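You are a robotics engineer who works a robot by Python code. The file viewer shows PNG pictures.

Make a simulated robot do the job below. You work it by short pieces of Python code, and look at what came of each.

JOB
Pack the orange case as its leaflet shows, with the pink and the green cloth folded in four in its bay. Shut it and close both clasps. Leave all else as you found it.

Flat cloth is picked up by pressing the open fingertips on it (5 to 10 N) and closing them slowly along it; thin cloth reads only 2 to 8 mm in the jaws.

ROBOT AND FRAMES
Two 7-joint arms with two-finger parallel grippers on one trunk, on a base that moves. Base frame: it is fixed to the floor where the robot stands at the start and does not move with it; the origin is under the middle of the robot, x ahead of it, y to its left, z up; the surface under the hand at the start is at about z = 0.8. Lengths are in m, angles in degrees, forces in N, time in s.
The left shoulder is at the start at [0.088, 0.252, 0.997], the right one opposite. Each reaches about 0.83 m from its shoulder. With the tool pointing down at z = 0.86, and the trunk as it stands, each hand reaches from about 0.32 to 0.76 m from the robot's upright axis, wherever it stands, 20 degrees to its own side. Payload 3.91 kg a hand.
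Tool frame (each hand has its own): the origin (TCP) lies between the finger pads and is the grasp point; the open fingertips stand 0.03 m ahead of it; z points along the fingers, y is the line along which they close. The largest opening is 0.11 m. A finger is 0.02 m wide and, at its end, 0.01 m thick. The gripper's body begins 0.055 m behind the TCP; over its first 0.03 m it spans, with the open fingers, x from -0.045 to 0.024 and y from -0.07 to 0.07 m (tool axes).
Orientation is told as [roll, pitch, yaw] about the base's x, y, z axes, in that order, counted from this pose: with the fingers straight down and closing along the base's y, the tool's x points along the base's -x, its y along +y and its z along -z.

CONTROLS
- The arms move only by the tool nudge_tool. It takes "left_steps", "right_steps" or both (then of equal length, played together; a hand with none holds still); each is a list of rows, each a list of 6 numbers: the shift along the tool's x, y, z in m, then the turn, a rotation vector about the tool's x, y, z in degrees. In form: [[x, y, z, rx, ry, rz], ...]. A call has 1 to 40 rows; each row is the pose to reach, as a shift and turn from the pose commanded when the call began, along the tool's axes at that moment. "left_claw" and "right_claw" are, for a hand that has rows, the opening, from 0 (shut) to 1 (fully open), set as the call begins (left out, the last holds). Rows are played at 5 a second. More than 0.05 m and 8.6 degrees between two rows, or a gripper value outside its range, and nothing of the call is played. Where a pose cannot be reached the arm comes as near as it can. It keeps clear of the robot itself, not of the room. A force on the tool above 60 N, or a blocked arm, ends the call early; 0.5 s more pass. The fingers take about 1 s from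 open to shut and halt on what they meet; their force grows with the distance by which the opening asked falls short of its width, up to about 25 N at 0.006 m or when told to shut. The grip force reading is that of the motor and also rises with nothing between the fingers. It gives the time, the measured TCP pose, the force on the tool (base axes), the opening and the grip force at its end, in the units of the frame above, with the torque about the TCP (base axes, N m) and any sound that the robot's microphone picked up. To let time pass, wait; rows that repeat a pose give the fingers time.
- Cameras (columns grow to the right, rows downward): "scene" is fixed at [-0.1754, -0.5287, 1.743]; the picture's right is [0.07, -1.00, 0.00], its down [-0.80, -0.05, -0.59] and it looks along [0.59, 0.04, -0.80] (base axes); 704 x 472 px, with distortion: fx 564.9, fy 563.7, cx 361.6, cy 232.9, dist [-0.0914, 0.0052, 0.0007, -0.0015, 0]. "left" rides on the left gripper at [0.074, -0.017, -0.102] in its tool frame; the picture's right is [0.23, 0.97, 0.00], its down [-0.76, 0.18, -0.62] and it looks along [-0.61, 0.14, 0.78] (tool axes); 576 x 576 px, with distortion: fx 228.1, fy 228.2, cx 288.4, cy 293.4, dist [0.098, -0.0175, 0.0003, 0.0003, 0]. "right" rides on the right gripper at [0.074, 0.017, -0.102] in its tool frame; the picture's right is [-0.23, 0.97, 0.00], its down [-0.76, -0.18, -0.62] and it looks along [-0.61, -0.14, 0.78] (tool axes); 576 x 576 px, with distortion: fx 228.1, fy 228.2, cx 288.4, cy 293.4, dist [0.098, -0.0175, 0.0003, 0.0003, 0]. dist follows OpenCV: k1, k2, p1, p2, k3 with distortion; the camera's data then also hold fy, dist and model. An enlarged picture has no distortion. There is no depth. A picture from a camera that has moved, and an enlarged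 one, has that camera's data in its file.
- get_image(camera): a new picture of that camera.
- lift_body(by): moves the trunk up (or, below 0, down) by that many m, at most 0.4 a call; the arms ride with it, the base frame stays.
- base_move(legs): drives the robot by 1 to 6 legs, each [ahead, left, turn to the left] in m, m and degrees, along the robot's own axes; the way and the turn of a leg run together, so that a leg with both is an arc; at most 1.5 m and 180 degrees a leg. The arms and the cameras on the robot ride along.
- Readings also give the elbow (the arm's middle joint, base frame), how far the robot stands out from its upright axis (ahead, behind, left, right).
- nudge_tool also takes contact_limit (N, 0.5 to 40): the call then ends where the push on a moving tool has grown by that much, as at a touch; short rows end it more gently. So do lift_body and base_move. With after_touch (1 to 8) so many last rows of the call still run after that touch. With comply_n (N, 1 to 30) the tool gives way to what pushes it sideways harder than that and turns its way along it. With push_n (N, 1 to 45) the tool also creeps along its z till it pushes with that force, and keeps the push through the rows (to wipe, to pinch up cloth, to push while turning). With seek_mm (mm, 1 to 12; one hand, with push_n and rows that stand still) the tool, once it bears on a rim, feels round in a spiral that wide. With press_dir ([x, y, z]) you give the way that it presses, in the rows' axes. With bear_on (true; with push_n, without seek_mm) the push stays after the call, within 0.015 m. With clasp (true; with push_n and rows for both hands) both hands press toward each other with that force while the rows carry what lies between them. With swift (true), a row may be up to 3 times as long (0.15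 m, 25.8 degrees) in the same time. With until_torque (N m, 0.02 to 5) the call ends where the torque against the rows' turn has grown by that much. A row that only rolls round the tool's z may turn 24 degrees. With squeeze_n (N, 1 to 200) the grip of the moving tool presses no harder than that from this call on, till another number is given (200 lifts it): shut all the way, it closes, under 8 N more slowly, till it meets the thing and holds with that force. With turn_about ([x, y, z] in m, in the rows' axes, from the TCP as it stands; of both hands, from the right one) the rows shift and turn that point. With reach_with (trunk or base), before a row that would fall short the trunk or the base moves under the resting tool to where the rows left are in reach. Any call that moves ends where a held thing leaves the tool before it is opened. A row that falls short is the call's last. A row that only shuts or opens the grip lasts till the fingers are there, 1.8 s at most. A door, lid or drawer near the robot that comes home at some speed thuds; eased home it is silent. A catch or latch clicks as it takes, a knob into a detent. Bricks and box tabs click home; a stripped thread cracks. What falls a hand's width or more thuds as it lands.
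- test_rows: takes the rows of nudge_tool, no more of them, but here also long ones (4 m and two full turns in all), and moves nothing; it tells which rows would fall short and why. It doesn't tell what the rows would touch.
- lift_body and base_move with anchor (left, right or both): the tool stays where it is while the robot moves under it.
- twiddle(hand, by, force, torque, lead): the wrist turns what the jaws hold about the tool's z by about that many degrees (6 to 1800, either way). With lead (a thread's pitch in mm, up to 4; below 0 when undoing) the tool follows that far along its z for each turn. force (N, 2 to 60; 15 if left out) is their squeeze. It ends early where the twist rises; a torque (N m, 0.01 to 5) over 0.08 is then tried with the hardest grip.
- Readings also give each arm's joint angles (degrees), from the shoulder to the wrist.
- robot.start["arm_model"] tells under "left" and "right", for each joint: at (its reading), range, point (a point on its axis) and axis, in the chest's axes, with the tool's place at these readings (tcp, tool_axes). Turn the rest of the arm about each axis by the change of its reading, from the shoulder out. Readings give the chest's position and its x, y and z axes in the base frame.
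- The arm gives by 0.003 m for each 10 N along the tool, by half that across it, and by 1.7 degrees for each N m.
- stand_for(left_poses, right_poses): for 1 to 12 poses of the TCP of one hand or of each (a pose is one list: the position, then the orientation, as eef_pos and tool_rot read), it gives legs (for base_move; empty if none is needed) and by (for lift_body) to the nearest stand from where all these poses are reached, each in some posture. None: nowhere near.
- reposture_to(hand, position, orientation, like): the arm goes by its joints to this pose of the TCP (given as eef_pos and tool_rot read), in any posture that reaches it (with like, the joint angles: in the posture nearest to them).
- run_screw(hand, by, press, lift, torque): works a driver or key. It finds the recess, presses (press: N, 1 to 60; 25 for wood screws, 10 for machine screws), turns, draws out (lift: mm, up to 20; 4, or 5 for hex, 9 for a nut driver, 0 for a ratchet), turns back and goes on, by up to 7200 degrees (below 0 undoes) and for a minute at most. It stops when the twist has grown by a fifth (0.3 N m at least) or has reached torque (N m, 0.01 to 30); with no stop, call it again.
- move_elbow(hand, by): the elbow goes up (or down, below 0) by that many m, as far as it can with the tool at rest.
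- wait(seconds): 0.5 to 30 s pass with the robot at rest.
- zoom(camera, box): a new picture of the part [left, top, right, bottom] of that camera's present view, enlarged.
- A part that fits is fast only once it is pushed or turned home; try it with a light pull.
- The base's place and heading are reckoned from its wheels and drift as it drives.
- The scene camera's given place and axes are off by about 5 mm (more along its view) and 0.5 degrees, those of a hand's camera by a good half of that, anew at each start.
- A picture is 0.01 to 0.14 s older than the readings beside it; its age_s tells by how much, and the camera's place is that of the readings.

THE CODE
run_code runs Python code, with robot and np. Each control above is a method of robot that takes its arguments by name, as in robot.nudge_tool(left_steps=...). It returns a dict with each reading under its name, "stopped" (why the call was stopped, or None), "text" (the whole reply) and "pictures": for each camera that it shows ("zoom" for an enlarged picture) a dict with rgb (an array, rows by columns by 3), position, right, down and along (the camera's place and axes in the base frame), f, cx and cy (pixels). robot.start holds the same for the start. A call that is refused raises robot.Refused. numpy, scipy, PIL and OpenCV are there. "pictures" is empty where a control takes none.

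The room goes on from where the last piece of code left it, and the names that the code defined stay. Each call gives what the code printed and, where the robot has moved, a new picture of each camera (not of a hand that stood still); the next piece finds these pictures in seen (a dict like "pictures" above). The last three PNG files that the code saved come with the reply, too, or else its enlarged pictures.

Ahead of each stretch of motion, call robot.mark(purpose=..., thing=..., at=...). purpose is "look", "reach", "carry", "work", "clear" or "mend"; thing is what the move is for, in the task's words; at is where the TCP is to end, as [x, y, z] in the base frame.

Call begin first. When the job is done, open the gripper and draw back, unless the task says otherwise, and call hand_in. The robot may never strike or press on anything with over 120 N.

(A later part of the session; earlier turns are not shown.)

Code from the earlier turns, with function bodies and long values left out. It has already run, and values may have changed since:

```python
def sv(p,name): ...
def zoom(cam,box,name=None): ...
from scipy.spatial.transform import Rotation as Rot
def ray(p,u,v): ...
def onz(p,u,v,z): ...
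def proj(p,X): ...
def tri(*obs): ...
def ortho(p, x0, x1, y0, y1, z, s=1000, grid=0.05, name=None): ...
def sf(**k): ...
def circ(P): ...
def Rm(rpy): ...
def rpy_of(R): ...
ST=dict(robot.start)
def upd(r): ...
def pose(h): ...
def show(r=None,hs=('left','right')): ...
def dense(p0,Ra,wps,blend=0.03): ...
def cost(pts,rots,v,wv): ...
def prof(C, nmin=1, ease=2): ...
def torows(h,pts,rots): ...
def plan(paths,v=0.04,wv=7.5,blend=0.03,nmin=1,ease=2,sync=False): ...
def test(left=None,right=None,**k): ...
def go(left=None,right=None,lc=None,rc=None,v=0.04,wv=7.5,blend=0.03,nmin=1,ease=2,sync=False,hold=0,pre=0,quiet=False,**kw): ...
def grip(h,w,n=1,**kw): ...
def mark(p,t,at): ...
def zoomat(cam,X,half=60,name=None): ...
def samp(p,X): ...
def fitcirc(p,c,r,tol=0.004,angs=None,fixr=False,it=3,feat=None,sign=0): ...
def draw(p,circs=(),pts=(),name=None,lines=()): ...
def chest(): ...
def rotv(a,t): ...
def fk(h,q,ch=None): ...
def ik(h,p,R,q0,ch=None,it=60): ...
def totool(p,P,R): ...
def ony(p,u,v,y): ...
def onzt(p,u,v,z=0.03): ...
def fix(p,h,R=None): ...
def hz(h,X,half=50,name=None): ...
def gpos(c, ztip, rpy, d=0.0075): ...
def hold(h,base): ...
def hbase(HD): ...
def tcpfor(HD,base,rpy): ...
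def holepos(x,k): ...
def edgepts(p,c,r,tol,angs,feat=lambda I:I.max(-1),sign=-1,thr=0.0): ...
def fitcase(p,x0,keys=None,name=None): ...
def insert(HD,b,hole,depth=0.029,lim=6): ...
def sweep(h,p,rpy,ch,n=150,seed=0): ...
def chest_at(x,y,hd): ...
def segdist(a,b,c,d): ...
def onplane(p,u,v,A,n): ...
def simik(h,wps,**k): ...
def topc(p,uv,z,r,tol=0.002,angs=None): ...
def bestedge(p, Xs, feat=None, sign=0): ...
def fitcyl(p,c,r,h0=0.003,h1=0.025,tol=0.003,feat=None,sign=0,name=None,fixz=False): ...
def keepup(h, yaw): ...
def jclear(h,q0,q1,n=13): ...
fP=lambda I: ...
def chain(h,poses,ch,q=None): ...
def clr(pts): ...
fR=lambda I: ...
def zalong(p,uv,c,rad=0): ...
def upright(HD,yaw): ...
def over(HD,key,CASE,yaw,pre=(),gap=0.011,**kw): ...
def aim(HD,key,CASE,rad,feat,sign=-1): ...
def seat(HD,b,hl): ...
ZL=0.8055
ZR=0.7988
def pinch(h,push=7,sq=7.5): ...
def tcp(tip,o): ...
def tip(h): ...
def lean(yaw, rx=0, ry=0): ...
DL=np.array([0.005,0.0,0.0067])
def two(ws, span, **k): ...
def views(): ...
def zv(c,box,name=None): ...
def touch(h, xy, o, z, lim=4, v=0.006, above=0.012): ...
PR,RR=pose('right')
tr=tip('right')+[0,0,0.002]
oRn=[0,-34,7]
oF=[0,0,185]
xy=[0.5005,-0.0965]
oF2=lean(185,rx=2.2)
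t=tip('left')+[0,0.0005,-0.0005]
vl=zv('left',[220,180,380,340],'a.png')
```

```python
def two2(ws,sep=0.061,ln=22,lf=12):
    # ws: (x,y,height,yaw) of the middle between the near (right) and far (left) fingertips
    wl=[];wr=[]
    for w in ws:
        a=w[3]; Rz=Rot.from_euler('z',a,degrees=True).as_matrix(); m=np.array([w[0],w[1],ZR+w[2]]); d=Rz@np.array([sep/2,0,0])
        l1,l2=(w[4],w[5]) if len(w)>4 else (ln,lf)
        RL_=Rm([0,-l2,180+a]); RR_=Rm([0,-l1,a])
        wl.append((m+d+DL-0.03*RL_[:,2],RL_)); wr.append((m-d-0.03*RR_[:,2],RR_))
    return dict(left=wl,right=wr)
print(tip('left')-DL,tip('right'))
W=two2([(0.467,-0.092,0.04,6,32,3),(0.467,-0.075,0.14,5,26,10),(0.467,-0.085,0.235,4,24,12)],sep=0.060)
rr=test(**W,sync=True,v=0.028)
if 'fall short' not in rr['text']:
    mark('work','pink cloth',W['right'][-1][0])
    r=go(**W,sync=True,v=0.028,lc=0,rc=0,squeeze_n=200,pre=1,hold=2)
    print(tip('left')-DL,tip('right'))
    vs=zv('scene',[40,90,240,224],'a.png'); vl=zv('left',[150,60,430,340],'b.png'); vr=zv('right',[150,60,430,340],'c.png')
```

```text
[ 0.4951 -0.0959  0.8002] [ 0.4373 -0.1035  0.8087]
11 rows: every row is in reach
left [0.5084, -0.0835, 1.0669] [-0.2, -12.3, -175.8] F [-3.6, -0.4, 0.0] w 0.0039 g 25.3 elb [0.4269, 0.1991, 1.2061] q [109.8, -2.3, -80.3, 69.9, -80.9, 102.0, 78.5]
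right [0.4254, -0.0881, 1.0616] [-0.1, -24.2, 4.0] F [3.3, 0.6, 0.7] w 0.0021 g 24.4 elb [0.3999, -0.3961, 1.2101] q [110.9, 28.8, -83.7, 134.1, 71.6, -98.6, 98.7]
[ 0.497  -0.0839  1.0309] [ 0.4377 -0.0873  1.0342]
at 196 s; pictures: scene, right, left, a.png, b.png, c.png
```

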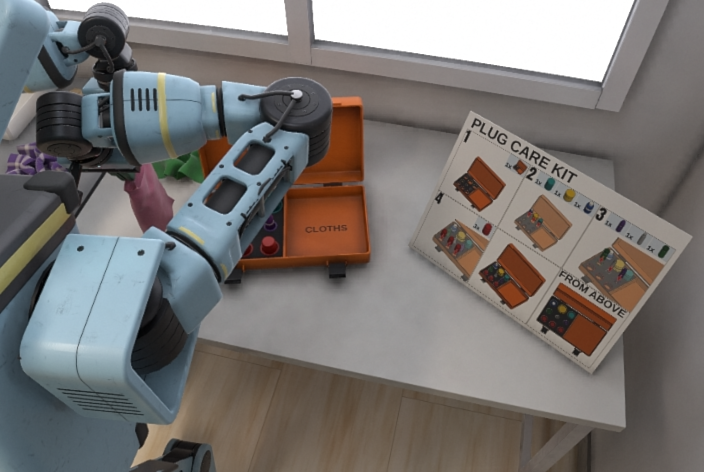

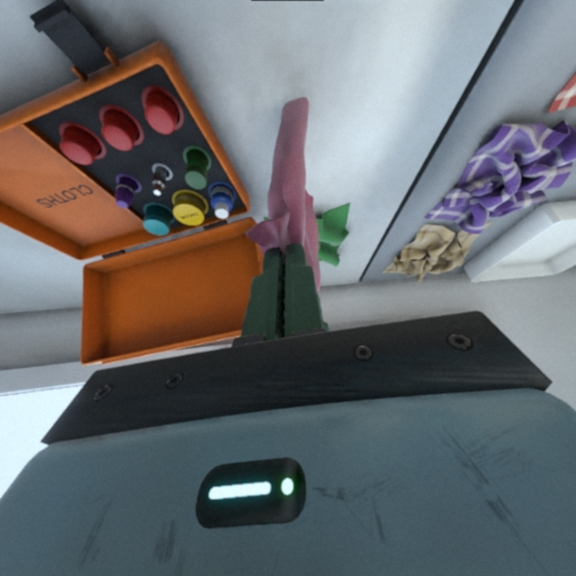

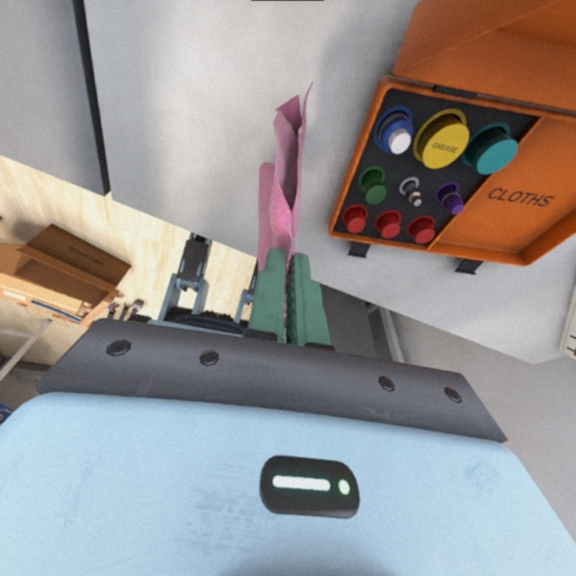

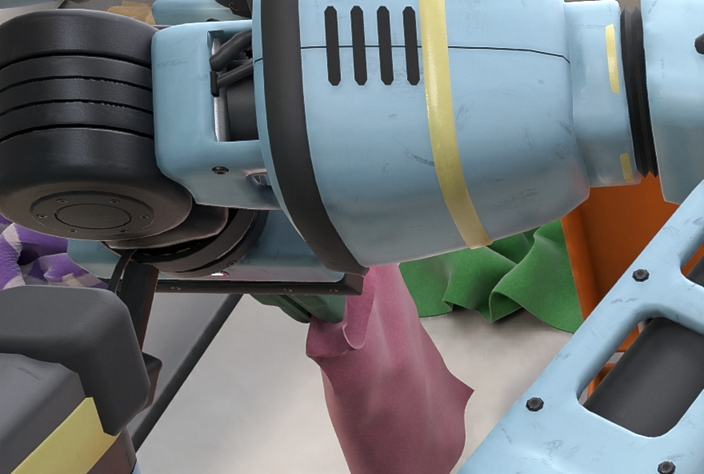

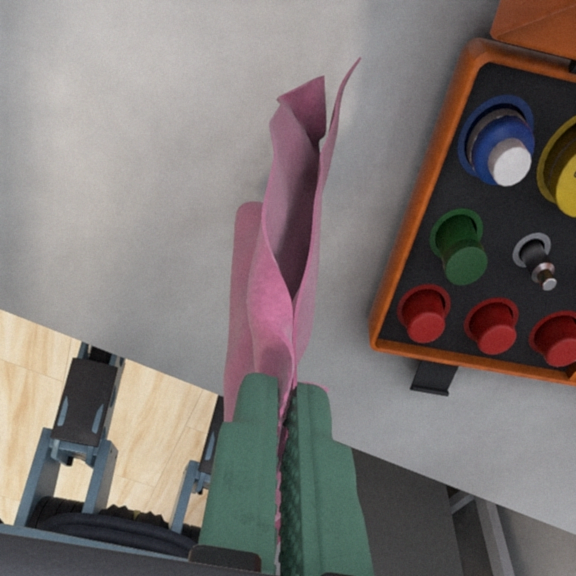

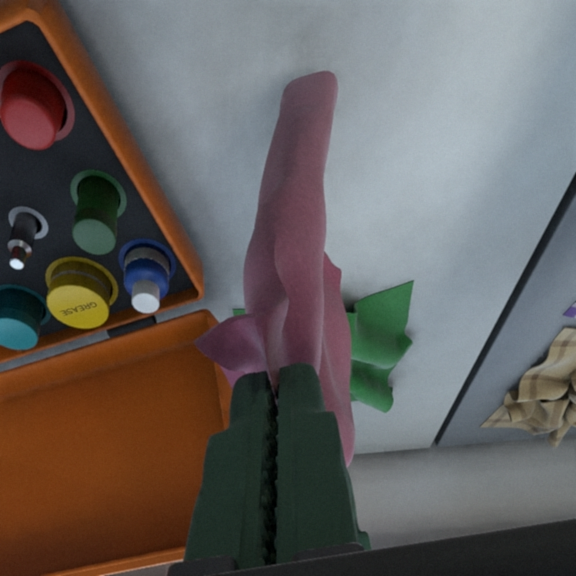

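```python
print('spine end',tri((vl,249,203),(vr,312,74)))
print('far corner',tri((vl,360,58),(vs,474,391)))
print(tri((vl,278,99),(vr,341,270)))
```

```text
spine end (array([ 0.4585, -0.0561,  0.8068]), [0.004, 0.004])
far corner (array([ 0.5502, -0.0895,  0.8414]), [0.0067, 0.0067])
(array([ 0.5341, -0.0555,  0.8759]), [0.0065, 0.0065])
at 196 s; pictures: none, as the robot has not moved
```

```python
def two2(ws,sep=0.061,ln=18,lf=18,dz=0.0):
    wl=[];wr=[]
    for w in ws:
        a=w[3]; Rz=Rot.from_euler('z',a,degrees=True).as_matrix(); m=np.array([w[0],w[1],ZR+w[2]]); d=Rz@np.array([sep/2,0,0])-[0,0,dz/2]
        l1,l2=(w[4],w[5]) if len(w)>4 else (ln,lf)
        RL_=Rm([0,-l2,180+a]); RR_=Rm([0,-l1,a])
        wl.append((m+d+DL-0.03*RL_[:,2],RL_)); wr.append((m-d-0.03*RR_[:,2],RR_))
    return dict(left=wl,right=wr)
W=two2([(0.46,-0.08,0.236,2),(0.46,-0.05,0.205,2),(0.46,0.015,0.16,2),(0.46,0.085,0.10,2)],sep=0.056,dz=0.005)
rr=test(**W,sync=True,v=0.02,wv=3,blend=0.025)
if 'fall short' not in rr['text']:
    mark('work','pink cloth',W['right'][-1][0])
    r=go(**W,sync=True,v=0.02,wv=3,blend=0.025)
    print(tip('left')-DL,tip('right'))
    V=views()
    vl=zv('left',[220,120,500,400]); vr=zv('right',[80,120,360,400])
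    ortho(vl,0.36,0.60,-0.12,0.16,ZR+0.002,s=3000,grid=0.02,name='a.png')
    ortho(vr,0.36,0.60,-0.12,0.16,ZR+0.002,s=3000,grid=0.02,name='b.png')
```

```text
15 rows: every row is in reach
left [0.5031, 0.0871, 0.9307] [0.0, -17.8, -177.9] F [-1.2, 0.0, 0.5] w 0.0039 g 24.9 elb [0.4052, 0.354, 1.1381] q [98.7, 24.8, -89.2, 89.5, -83.7, 93.0, 67.1]
right [0.4219, 0.0839, 0.9299] [0.1, -18.1, 2.1] F [0.5, -0.1, 0.5] w 0.0021 g 24.6 elb [0.4199, -0.2209, 1.1339] q [99.2, -2.0, -96.4, 103.5, 60.8, -91.1, 104.5]
[0.4889 0.0868 0.8954] [0.4312 0.0843 0.9014]
at 202 s; pictures: scene, right, left, a.png, b.png
```

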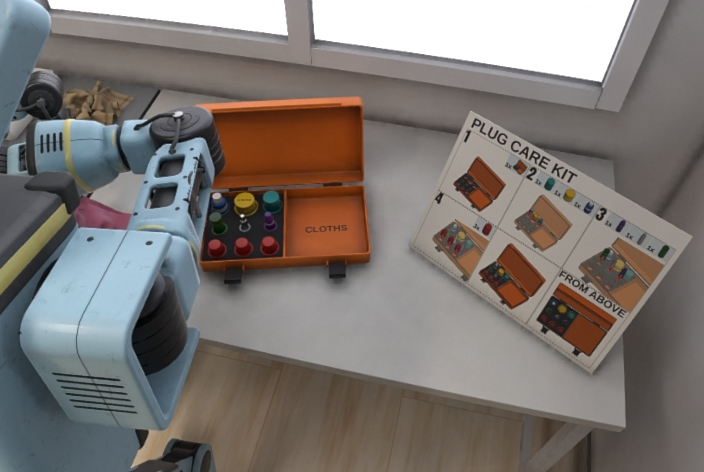

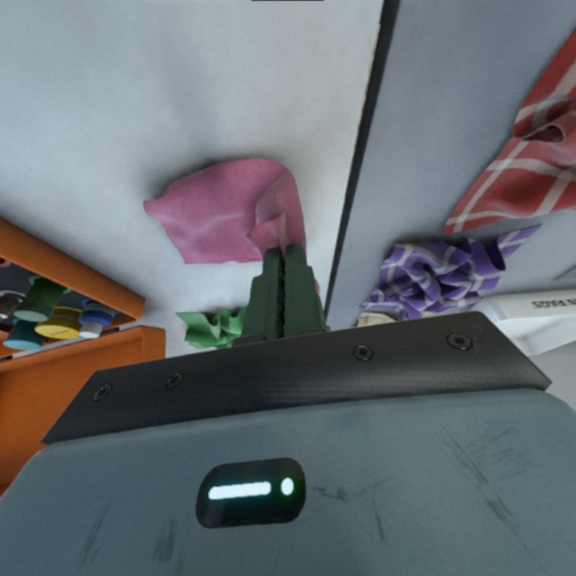

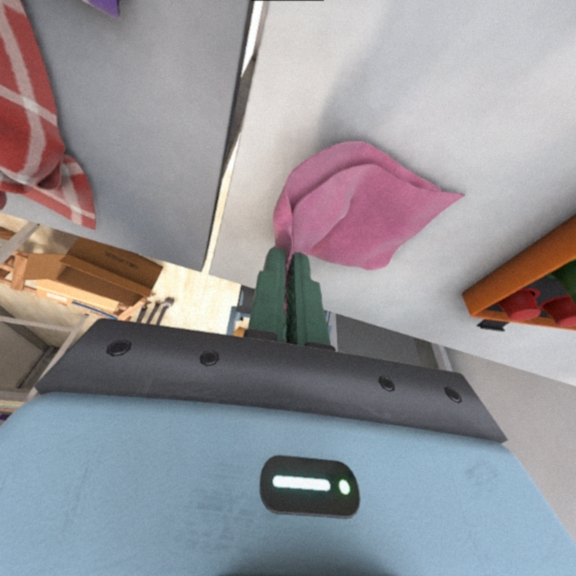

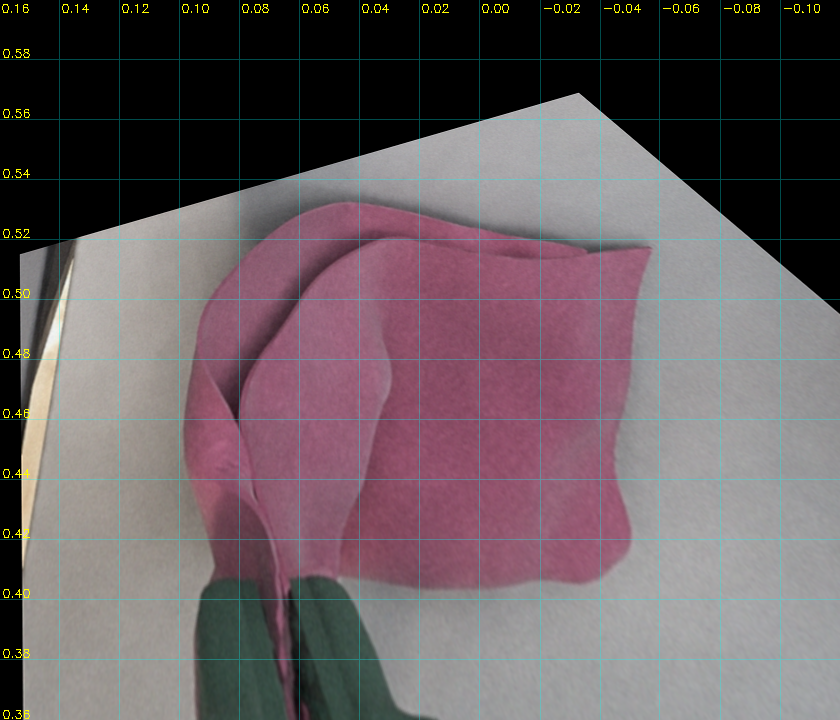

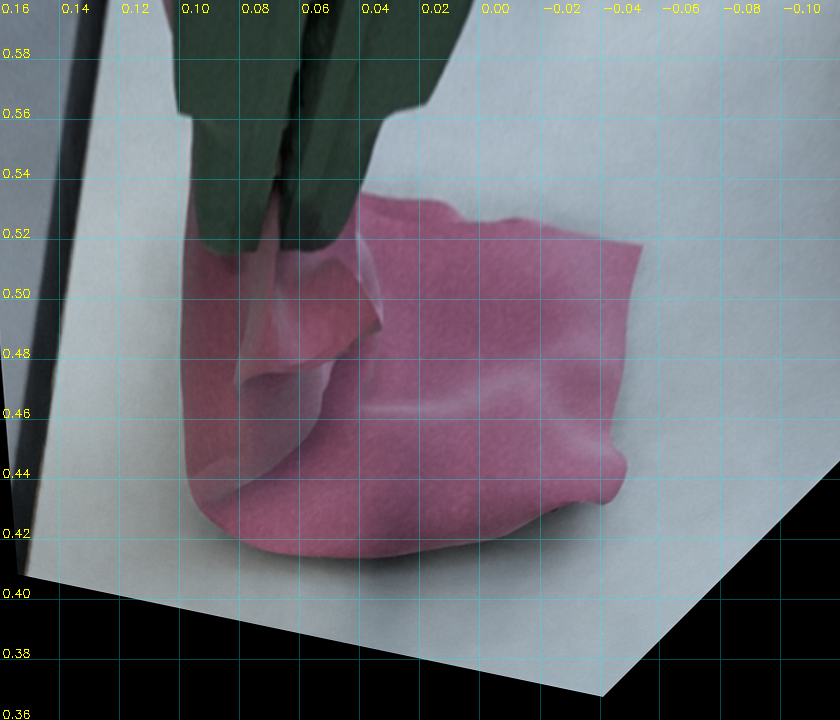

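```python
W=two2([(0.464,0.062,0.082,0),(0.47,0.02,0.05,-3),(0.471,-0.005,0.018,-4)],sep=0.057,dz=0.001)
rr=test(**W,sync=True,v=0.018,wv=3)
if 'fall short' not in rr['text']:
    mark('work','pink cloth',W['right'][-1][0])
    r=go(**W,sync=True,v=0.018,wv=3)
    print(tip('left')-DL,tip('right'))
    V=views()
    vl=zv('left',[130,100,450,420]); vr=zv('right',[130,100,450,420])
    ortho(vl,0.36,0.60,-0.12,0.16,ZR+0.005,s=3000,grid=0.02,name='a.png')
    ortho(vr,0.36,0.60,-0.12,0.16,ZR+0.005,s=3000,grid=0.02,name='b.png')
```

```text
9 rows: every row is in reach
left [0.5138, -0.0075, 0.852] [0.1, -17.9, 176.1] F [-0.6, -0.4, 0.4] w 0.0039 g 25.2 elb [0.4143, 0.2461, 1.098] q [92.2, 5.8, -93.1, 67.8, -88.9, 88.3, 58.3]
right [0.4331, -0.0026, 0.8459] [0.0, -17.8, -3.7] F [0.3, 0.3, 0.3] w 0.0021 g 24.8 elb [0.4091, -0.2989, 1.0931] q [92.3, 11.3, -104.2, 109.1, 50.6, -84.8, 107.9]
[ 0.4996 -0.0069  0.8168] [ 0.4423 -0.0032  0.8173]
at 204 s; pictures: scene, right, left, a.png, b.png
```

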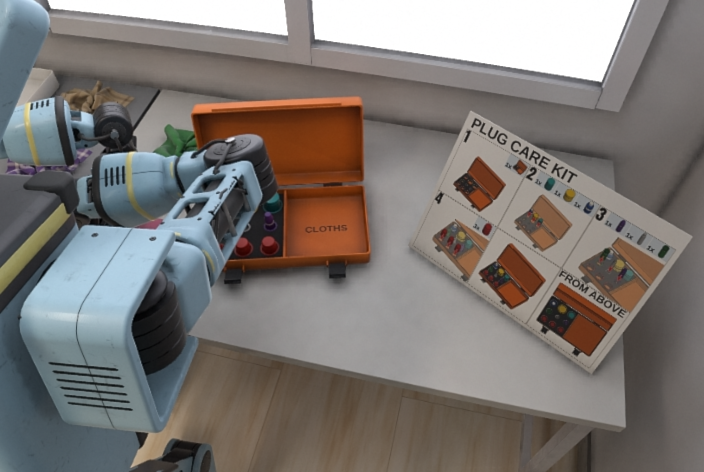

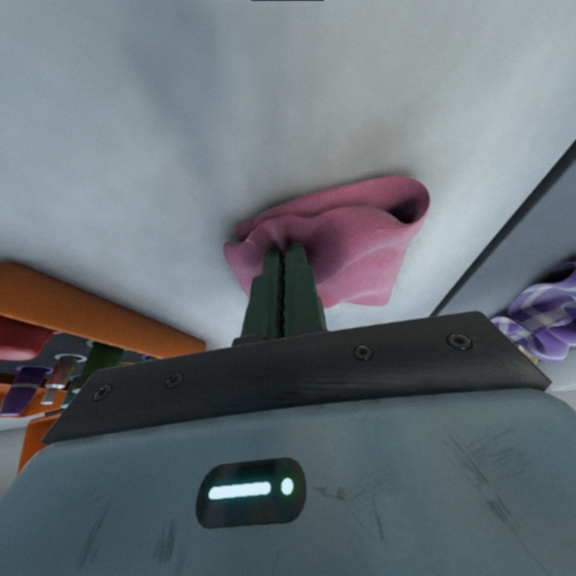

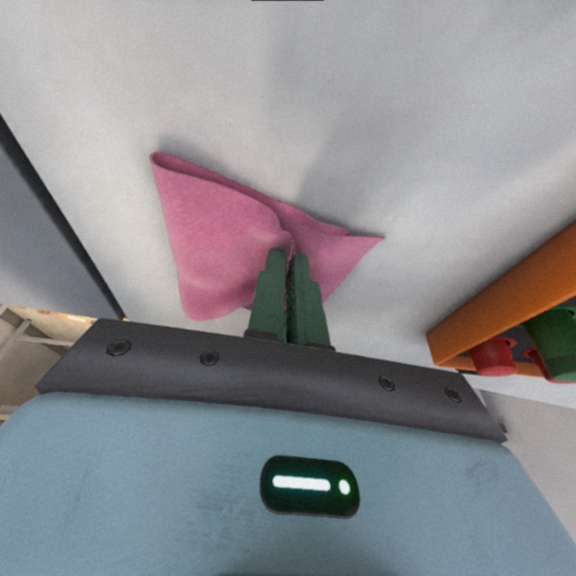

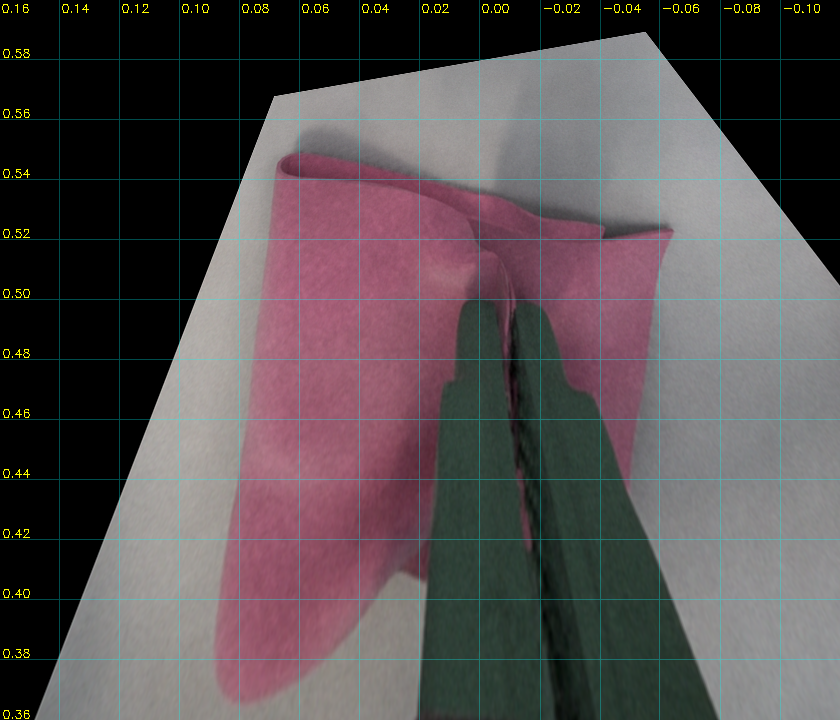

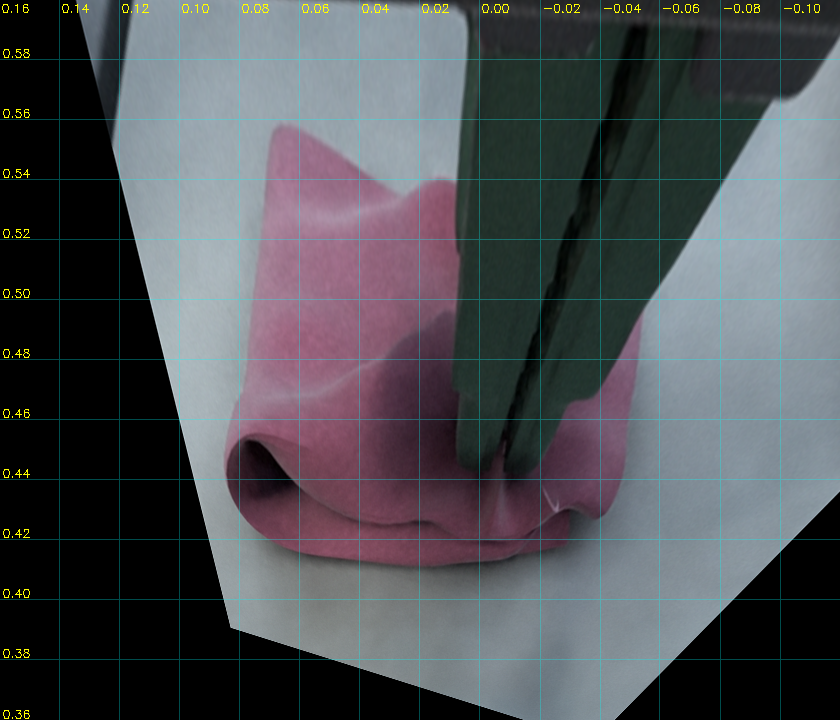

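```python
def tipped(h,rx=0,ry=0,d=(0,0,0)):
    P,R=pose(h); t=tip(h)+np.array(d); R2=Rot.from_euler('xy',[rx,ry],degrees=True).as_matrix()@R
    return (t-0.03*R2[:,2],R2)
mark('work','pink cloth',pose('right')[0]-[0,0.004,0.012])
r=go(left=[tipped('left',4,0,(0,-0.004,-0.006)),tipped('left',4,0,(0,-0.004,-0.017))],right=[tipped('right',4,0,(0,-0.002,-0.006)),tipped('right',4,0,(0,-0.002,-0.017))],v=0.004,wv=3,ease=1,blend=0.002,contact_limit=2)
r=upd(robot.nudge_tool(left_steps=[[0]*6]*3,right_steps=[[0]*6]*3,push_n=2.5)); show(r)
print(tip('left')-DL,tip('right'))
vl=zv('left',[200,170,400,370],'a.png'); vr=zv('right',[190,170,390,370],'b.png')
```

```text
STOPPED: stopped in row 6 (left hand): the force on the tool changed by as much as was asked; the commanded pose now lies on the row's line, as far along as the tool got
left [0.5135, -0.0138, 0.8434] [-4.3, -18.1, 177.3] F [-0.4, 0.0, 0.9] w 0.0039 g 25.1 elb [0.4129, 0.2239, 1.0969] q [92.2, 2.0, -95.0, 63.3, -89.8, 90.2, 58.8]
right [0.4328, -0.0068, 0.8362] [4.1, -17.7, -5.3] F [0.7, 0.4, 0.6] w 0.0021 g 25.1 elb [0.4031, -0.3149, 1.0841] q [90.4, 14.1, -104.2, 110.4, 47.3, -81.1, 108.5]
left [0.5135, -0.0139, 0.8427] [-4.3, -18.0, 177.3] F [-0.5, -0.3, 1.3] w 0.0039 g 24.9 elb [0.4129, 0.2239, 1.0969] q [92.1, 2.0, -95.0, 63.3, -89.9, 90.2, 58.8]
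right [0.4331, -0.0062, 0.8347] [4.0, -17.7, -5.3] F [0.6, -0.3, 2.2] w 0.0021 g 25.2 elb [0.4029, -0.314, 1.083] q [90.2, 13.9, -104.3, 110.1, 47.1, -81.0, 108.5]
[ 0.4994 -0.0112  0.8075] [ 0.4424 -0.005   0.8062]
at 207 s; pictures: scene, right, left, a.png, b.png
```

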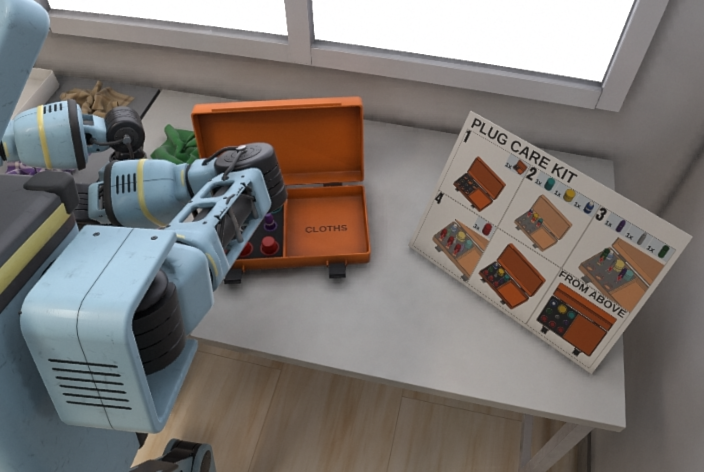

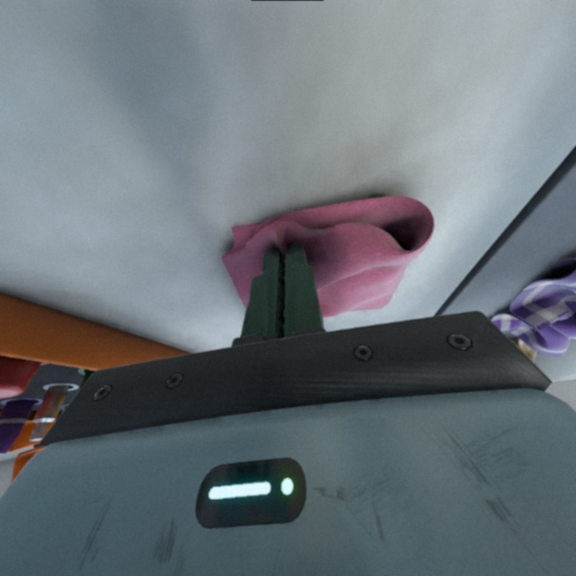

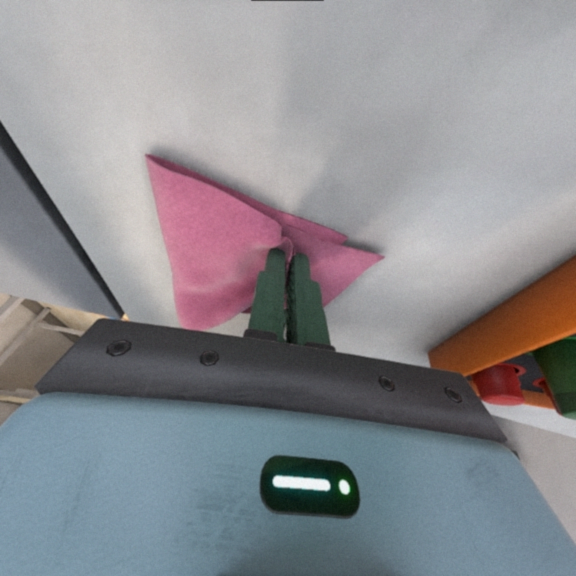

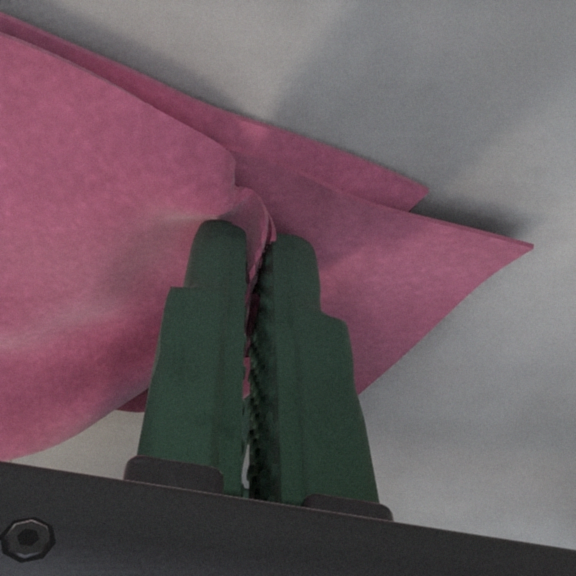

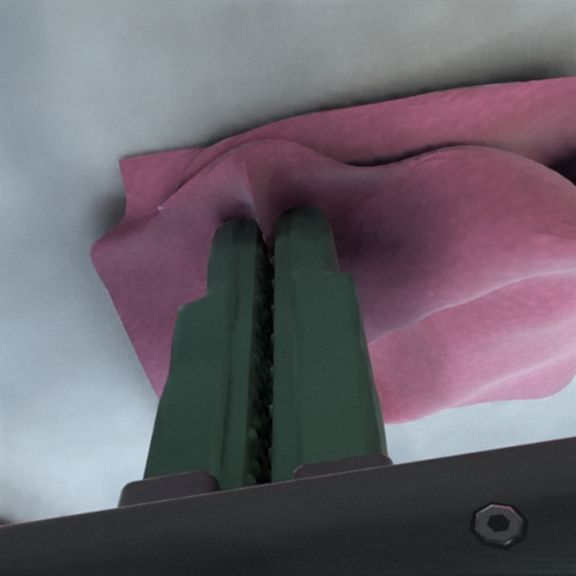

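```python
r=go(left=[tipped('left',0,0,(0,-0.016,0))],right=[tipped('right',0,0,(0,-0.016,0))],lc=0.036,rc=0.036,v=0.008,ease=0,hold=1,push_n=2.5)
vl=zv('left',[200,170,400,370],'a.png'); vr=zv('right',[190,170,390,370],'b.png')
```

```text
left [0.5135, -0.0301, 0.8419] [-4.2, -18.6, 177.2] F [-0.2, 0.2, 0.5] w 0.0359 g 0.1 elb [0.4111, 0.205, 1.096] q [91.8, -1.2, -94.8, 59.3, -89.5, 90.5, 57.9]
right [0.4331, -0.0213, 0.8353] [4.0, -17.7, -5.2] F [0.6, 1.1, 3.6] w 0.0359 g 0.1 elb [0.401, -0.3288, 1.0841] q [90.3, 16.6, -104.4, 112.2, 46.6, -80.8, 108.0]
at 208 s; pictures: scene, right, left, a.png, b.png
```

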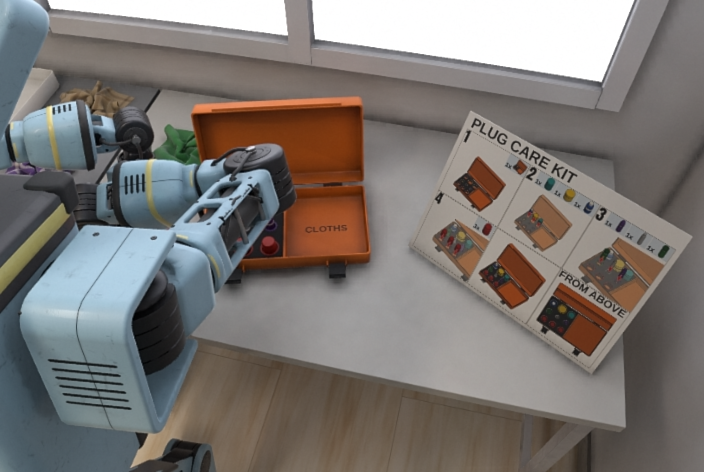

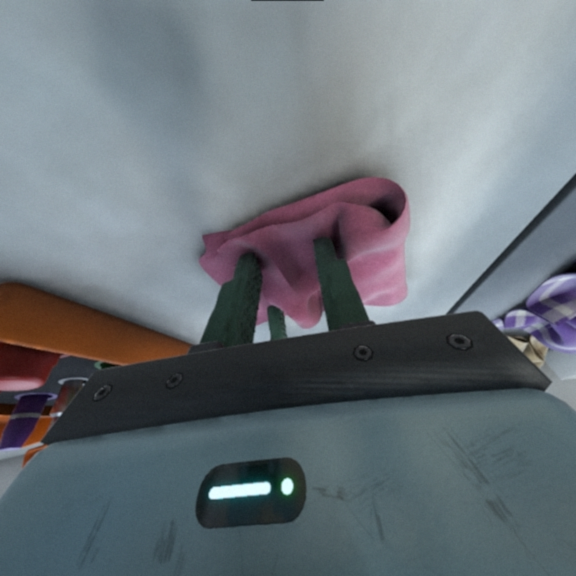

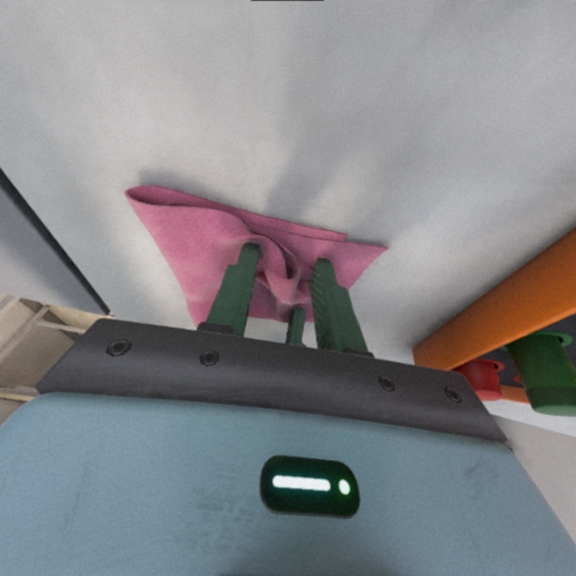

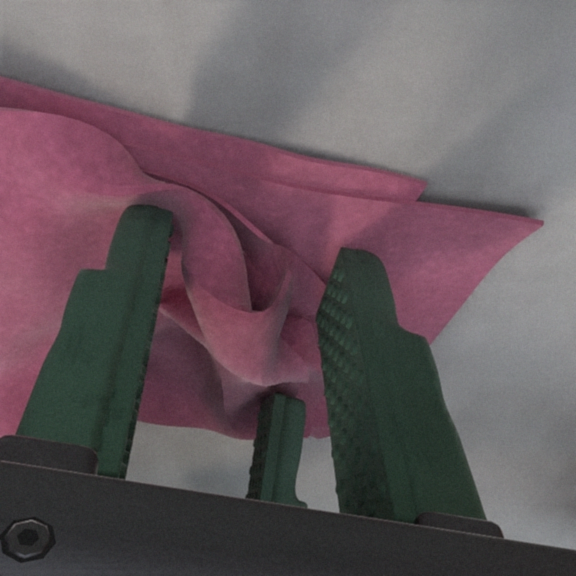

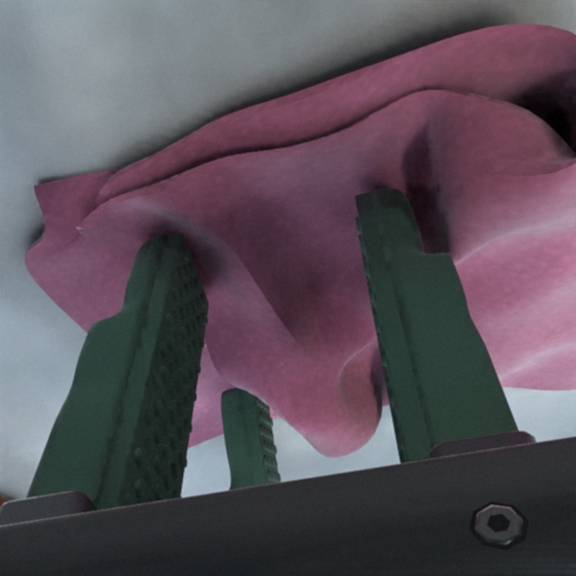

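```python
PL,RL=pose('left'); PR,RR=pose('right')
wl=[(PL+[0.003,0,0.04],RL),([0.545,0.10,0.95],[0,-10,150]),([0.54,0.22,0.99],[0,0,95])]
wr=[(PR+[-0.003,0,0.04],RR),([0.42,-0.01,0.92],[0,-10,-3]),([0.455,0.01,0.935],[0,0,0])]
rr=test(left=wl,right=wr,sync=True)
if 'fall short' not in rr['text']:
    mark('clear','pink cloth',wr[-1][0])
    r=go(left=wl,right=wr,sync=True,v=0.03,blend=0.025)
    V=views()
    vr=zv('right',[170,70,410,310],'b.png')
    ortho(vr,0.36,0.60,-0.12,0.16,ZR+0.006,s=3000,grid=0.02,name='a.png')
    vs=zv('scene',[60,170,180,250],'c.png')
```

```text
15 rows: every row is in reach
left [0.5399, 0.2208, 0.9907] [-0.2, 0.1, 94.9] F [-0.2, 0.1, 0.0] w 0.0359 g 0.0 elb [0.3471, 0.4619, 1.183] q [105.4, 46.4, -87.7, 103.4, -93.1, 89.7, -28.0]
right [0.4555, 0.0093, 0.9339] [0.0, 0.1, -0.1] F [0.3, -0.2, 0.0] w 0.0361 g 0.0 elb [0.4201, -0.2971, 1.1323] q [97.8, 11.2, -90.2, 100.0, 78.4, -89.6, 88.8]
at 211 s; pictures: scene, right, left, b.png, a.png, c.png
```

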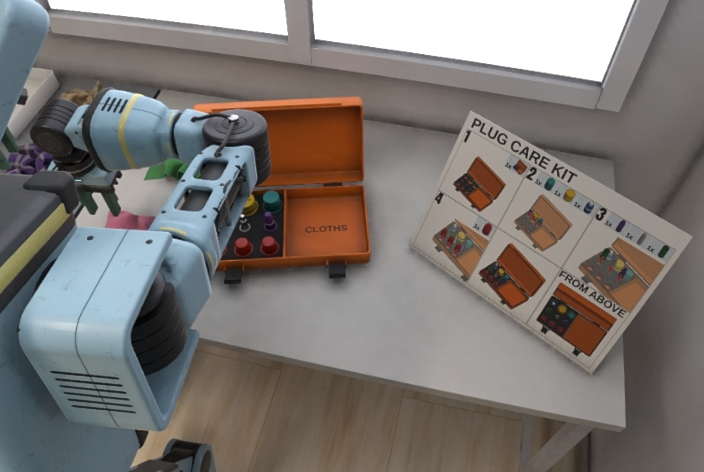

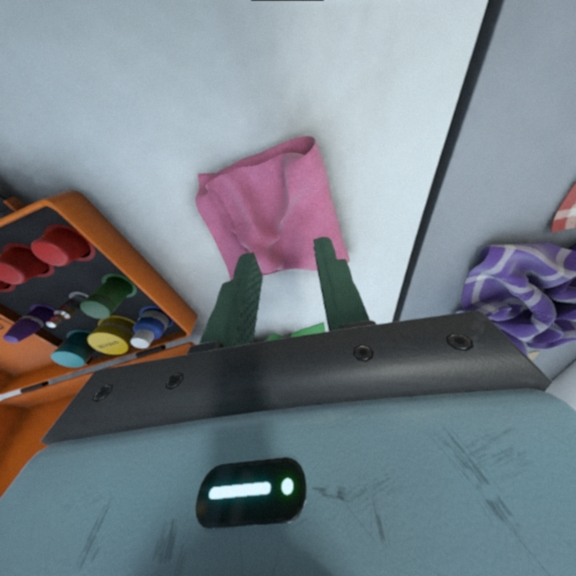

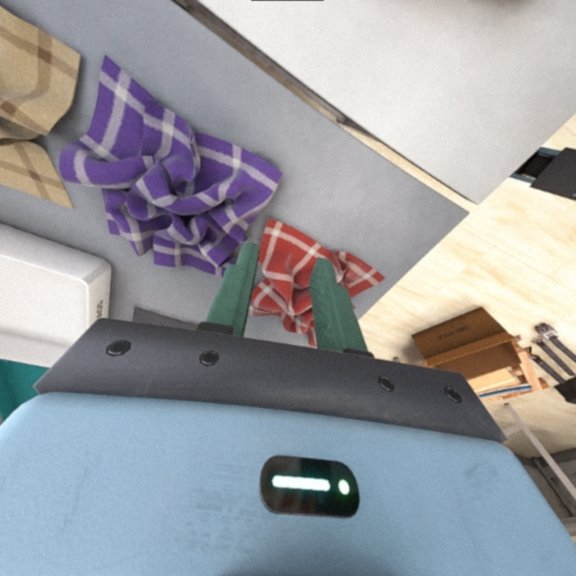

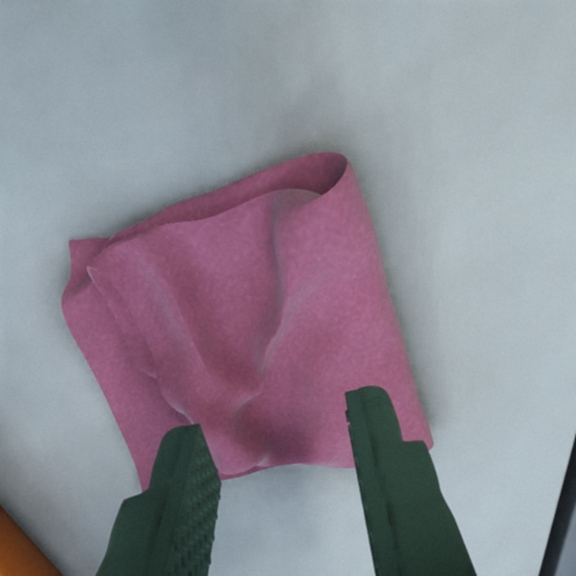

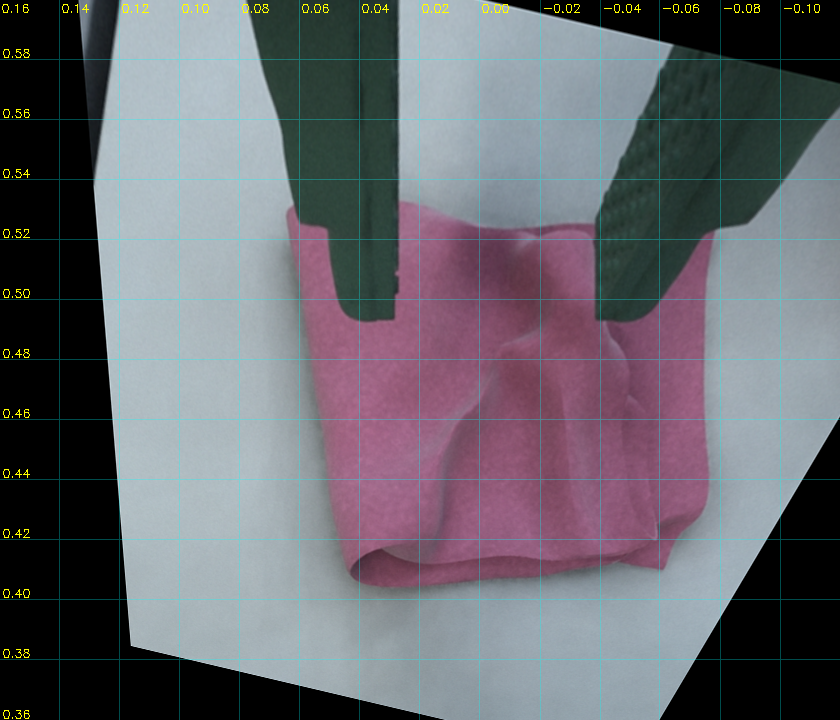

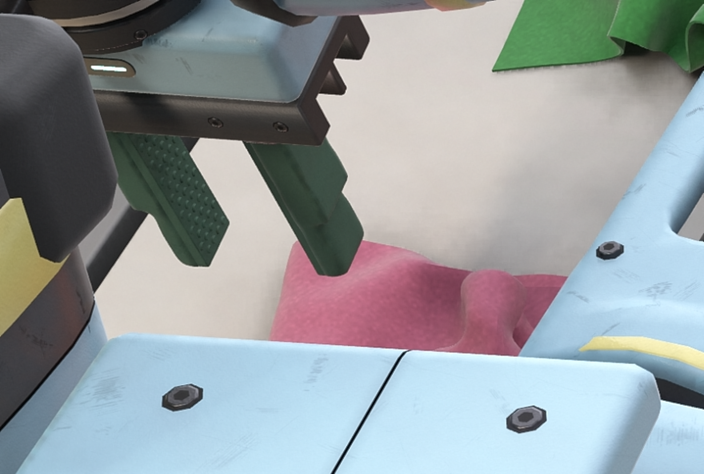

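```python
print('arch top',tri((vs,492,275),(vr,235,445)))
mark('mend','pink cloth',[0.502,-0.026,ZR+0.04])
oN=[0,0,0]
r=go(right=[([0.505,-0.026,ZR+0.03+0.05],oN)],rc=0.042,v=0.025)
vr2=zv('right',[210,170,370,330],'a.png')
ortho(vr2,0.44,0.56,-0.09,0.03,ZR+0.015,s=6000,grid=0.01,name='b.png')
vs=zv('scene',[110,185,170,225],'c.png')
```

```text
arch top (array([ 0.5065, -0.024 ,  0.8229]), [0.0075, 0.0075])
right [0.5054, -0.0267, 0.8778] [0.0, 0.2, -0.1] F [0.7, -0.3, 0.0] w 0.0421 g 0.1 elb [0.4121, -0.317, 1.112] q [94.6, 14.7, -93.5, 91.1, 75.4, -83.2, 77.7]
at 213 s; pictures: scene, right, a.png, b.png, c.png
```

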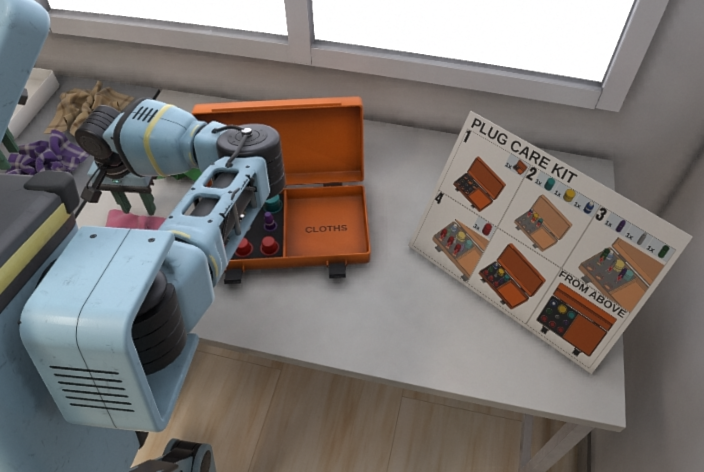

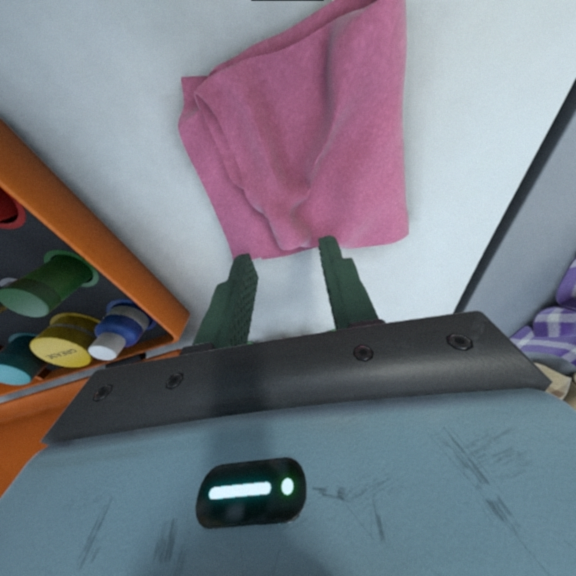

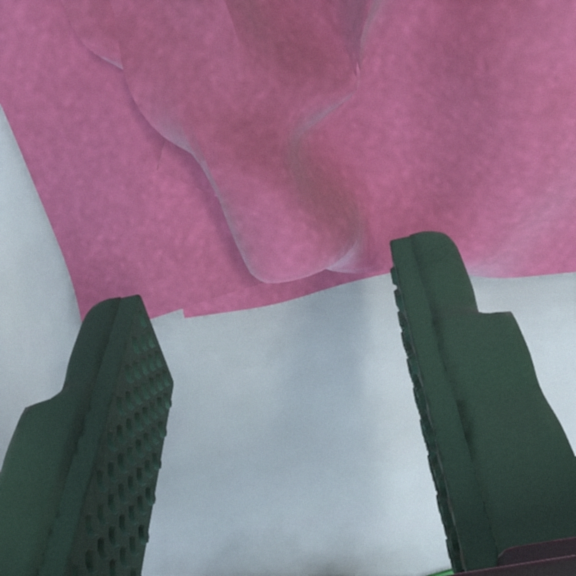

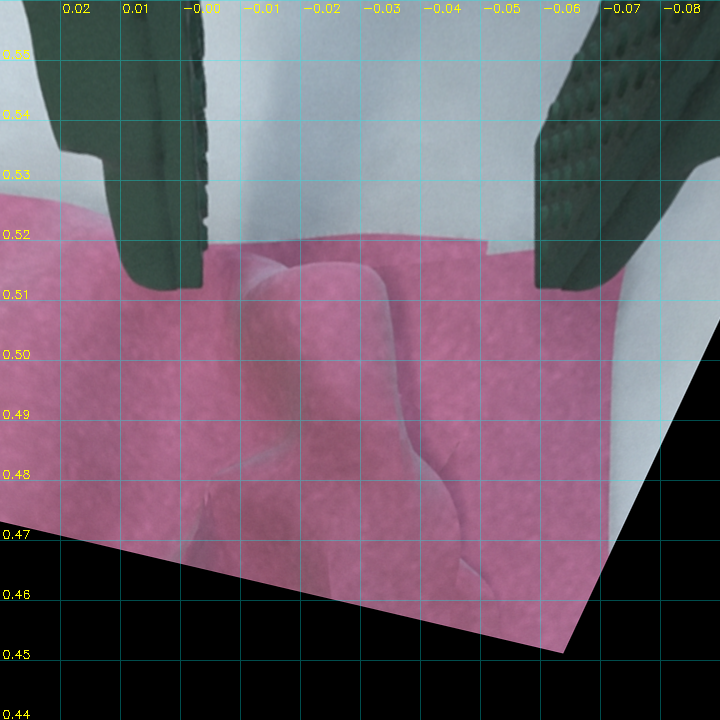

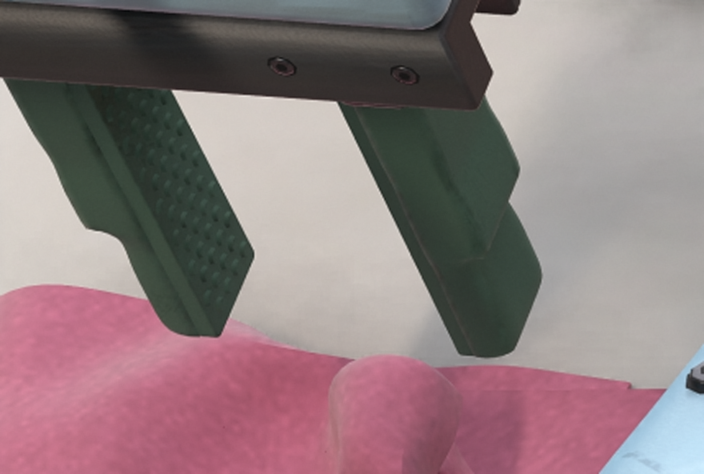

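```python
r=go(right=[([0.503,-0.023,ZR+0.03+0.014],oN)],v=0.015)
r=grip('right',0,squeeze_n=7.5)
vr2=zv('right',[210,170,370,330],'a.png')
o2=lean(0,rx=-26)
w=[(tcp([0.504,-0.03,ZR+0.04],lean(0,rx=-10)),lean(0,rx=-10)),(tcp([0.508,-0.048,ZR+0.042],o2),o2)]
rr=test(right=w+[(tcp([0.508,-0.05,ZR+0.012],o2),o2)])
if ST['right_gripper_width']>0.001 and 'fall short' not in rr['text']:
    r=go(right=w,v=0.012,wv=5,rc=0,squeeze_n=200)
    vr2=zv('right',[190,150,390,350],'b.png'); vs=zv('scene',[110,175,190,229],'c.png')
```

```text
right [0.5028, -0.0221, 0.8432] [0.0, 0.1, -0.1] F [0.3, -0.1, 0.3] w 0.0421 g 0.0 elb [0.4081, -0.3101, 1.093] q [91.3, 13.3, -95.0, 88.3, 72.4, -80.5, 77.1]
right [0.5027, -0.022, 0.8431] [0.0, 0.1, -0.1] F [0.3, -0.2, 0.3] w 0.0109 g 5.9 elb [0.4081, -0.3101, 1.093] q [91.3, 13.3, -95.0, 88.3, 72.3, -80.5, 77.1]
7 rows: every row is in reach
right [0.5081, -0.0358, 0.8681] [-26.0, -0.4, 0.2] F [0.3, 0.1, 0.2] w 0.0091 g 24.4 elb [0.4189, -0.2361, 1.1229] q [97.5, 0.5, -102.6, 76.6, 75.2, -100.5, 78.6]
at 219 s; pictures: scene, right, a.png, b.png, c.png
```

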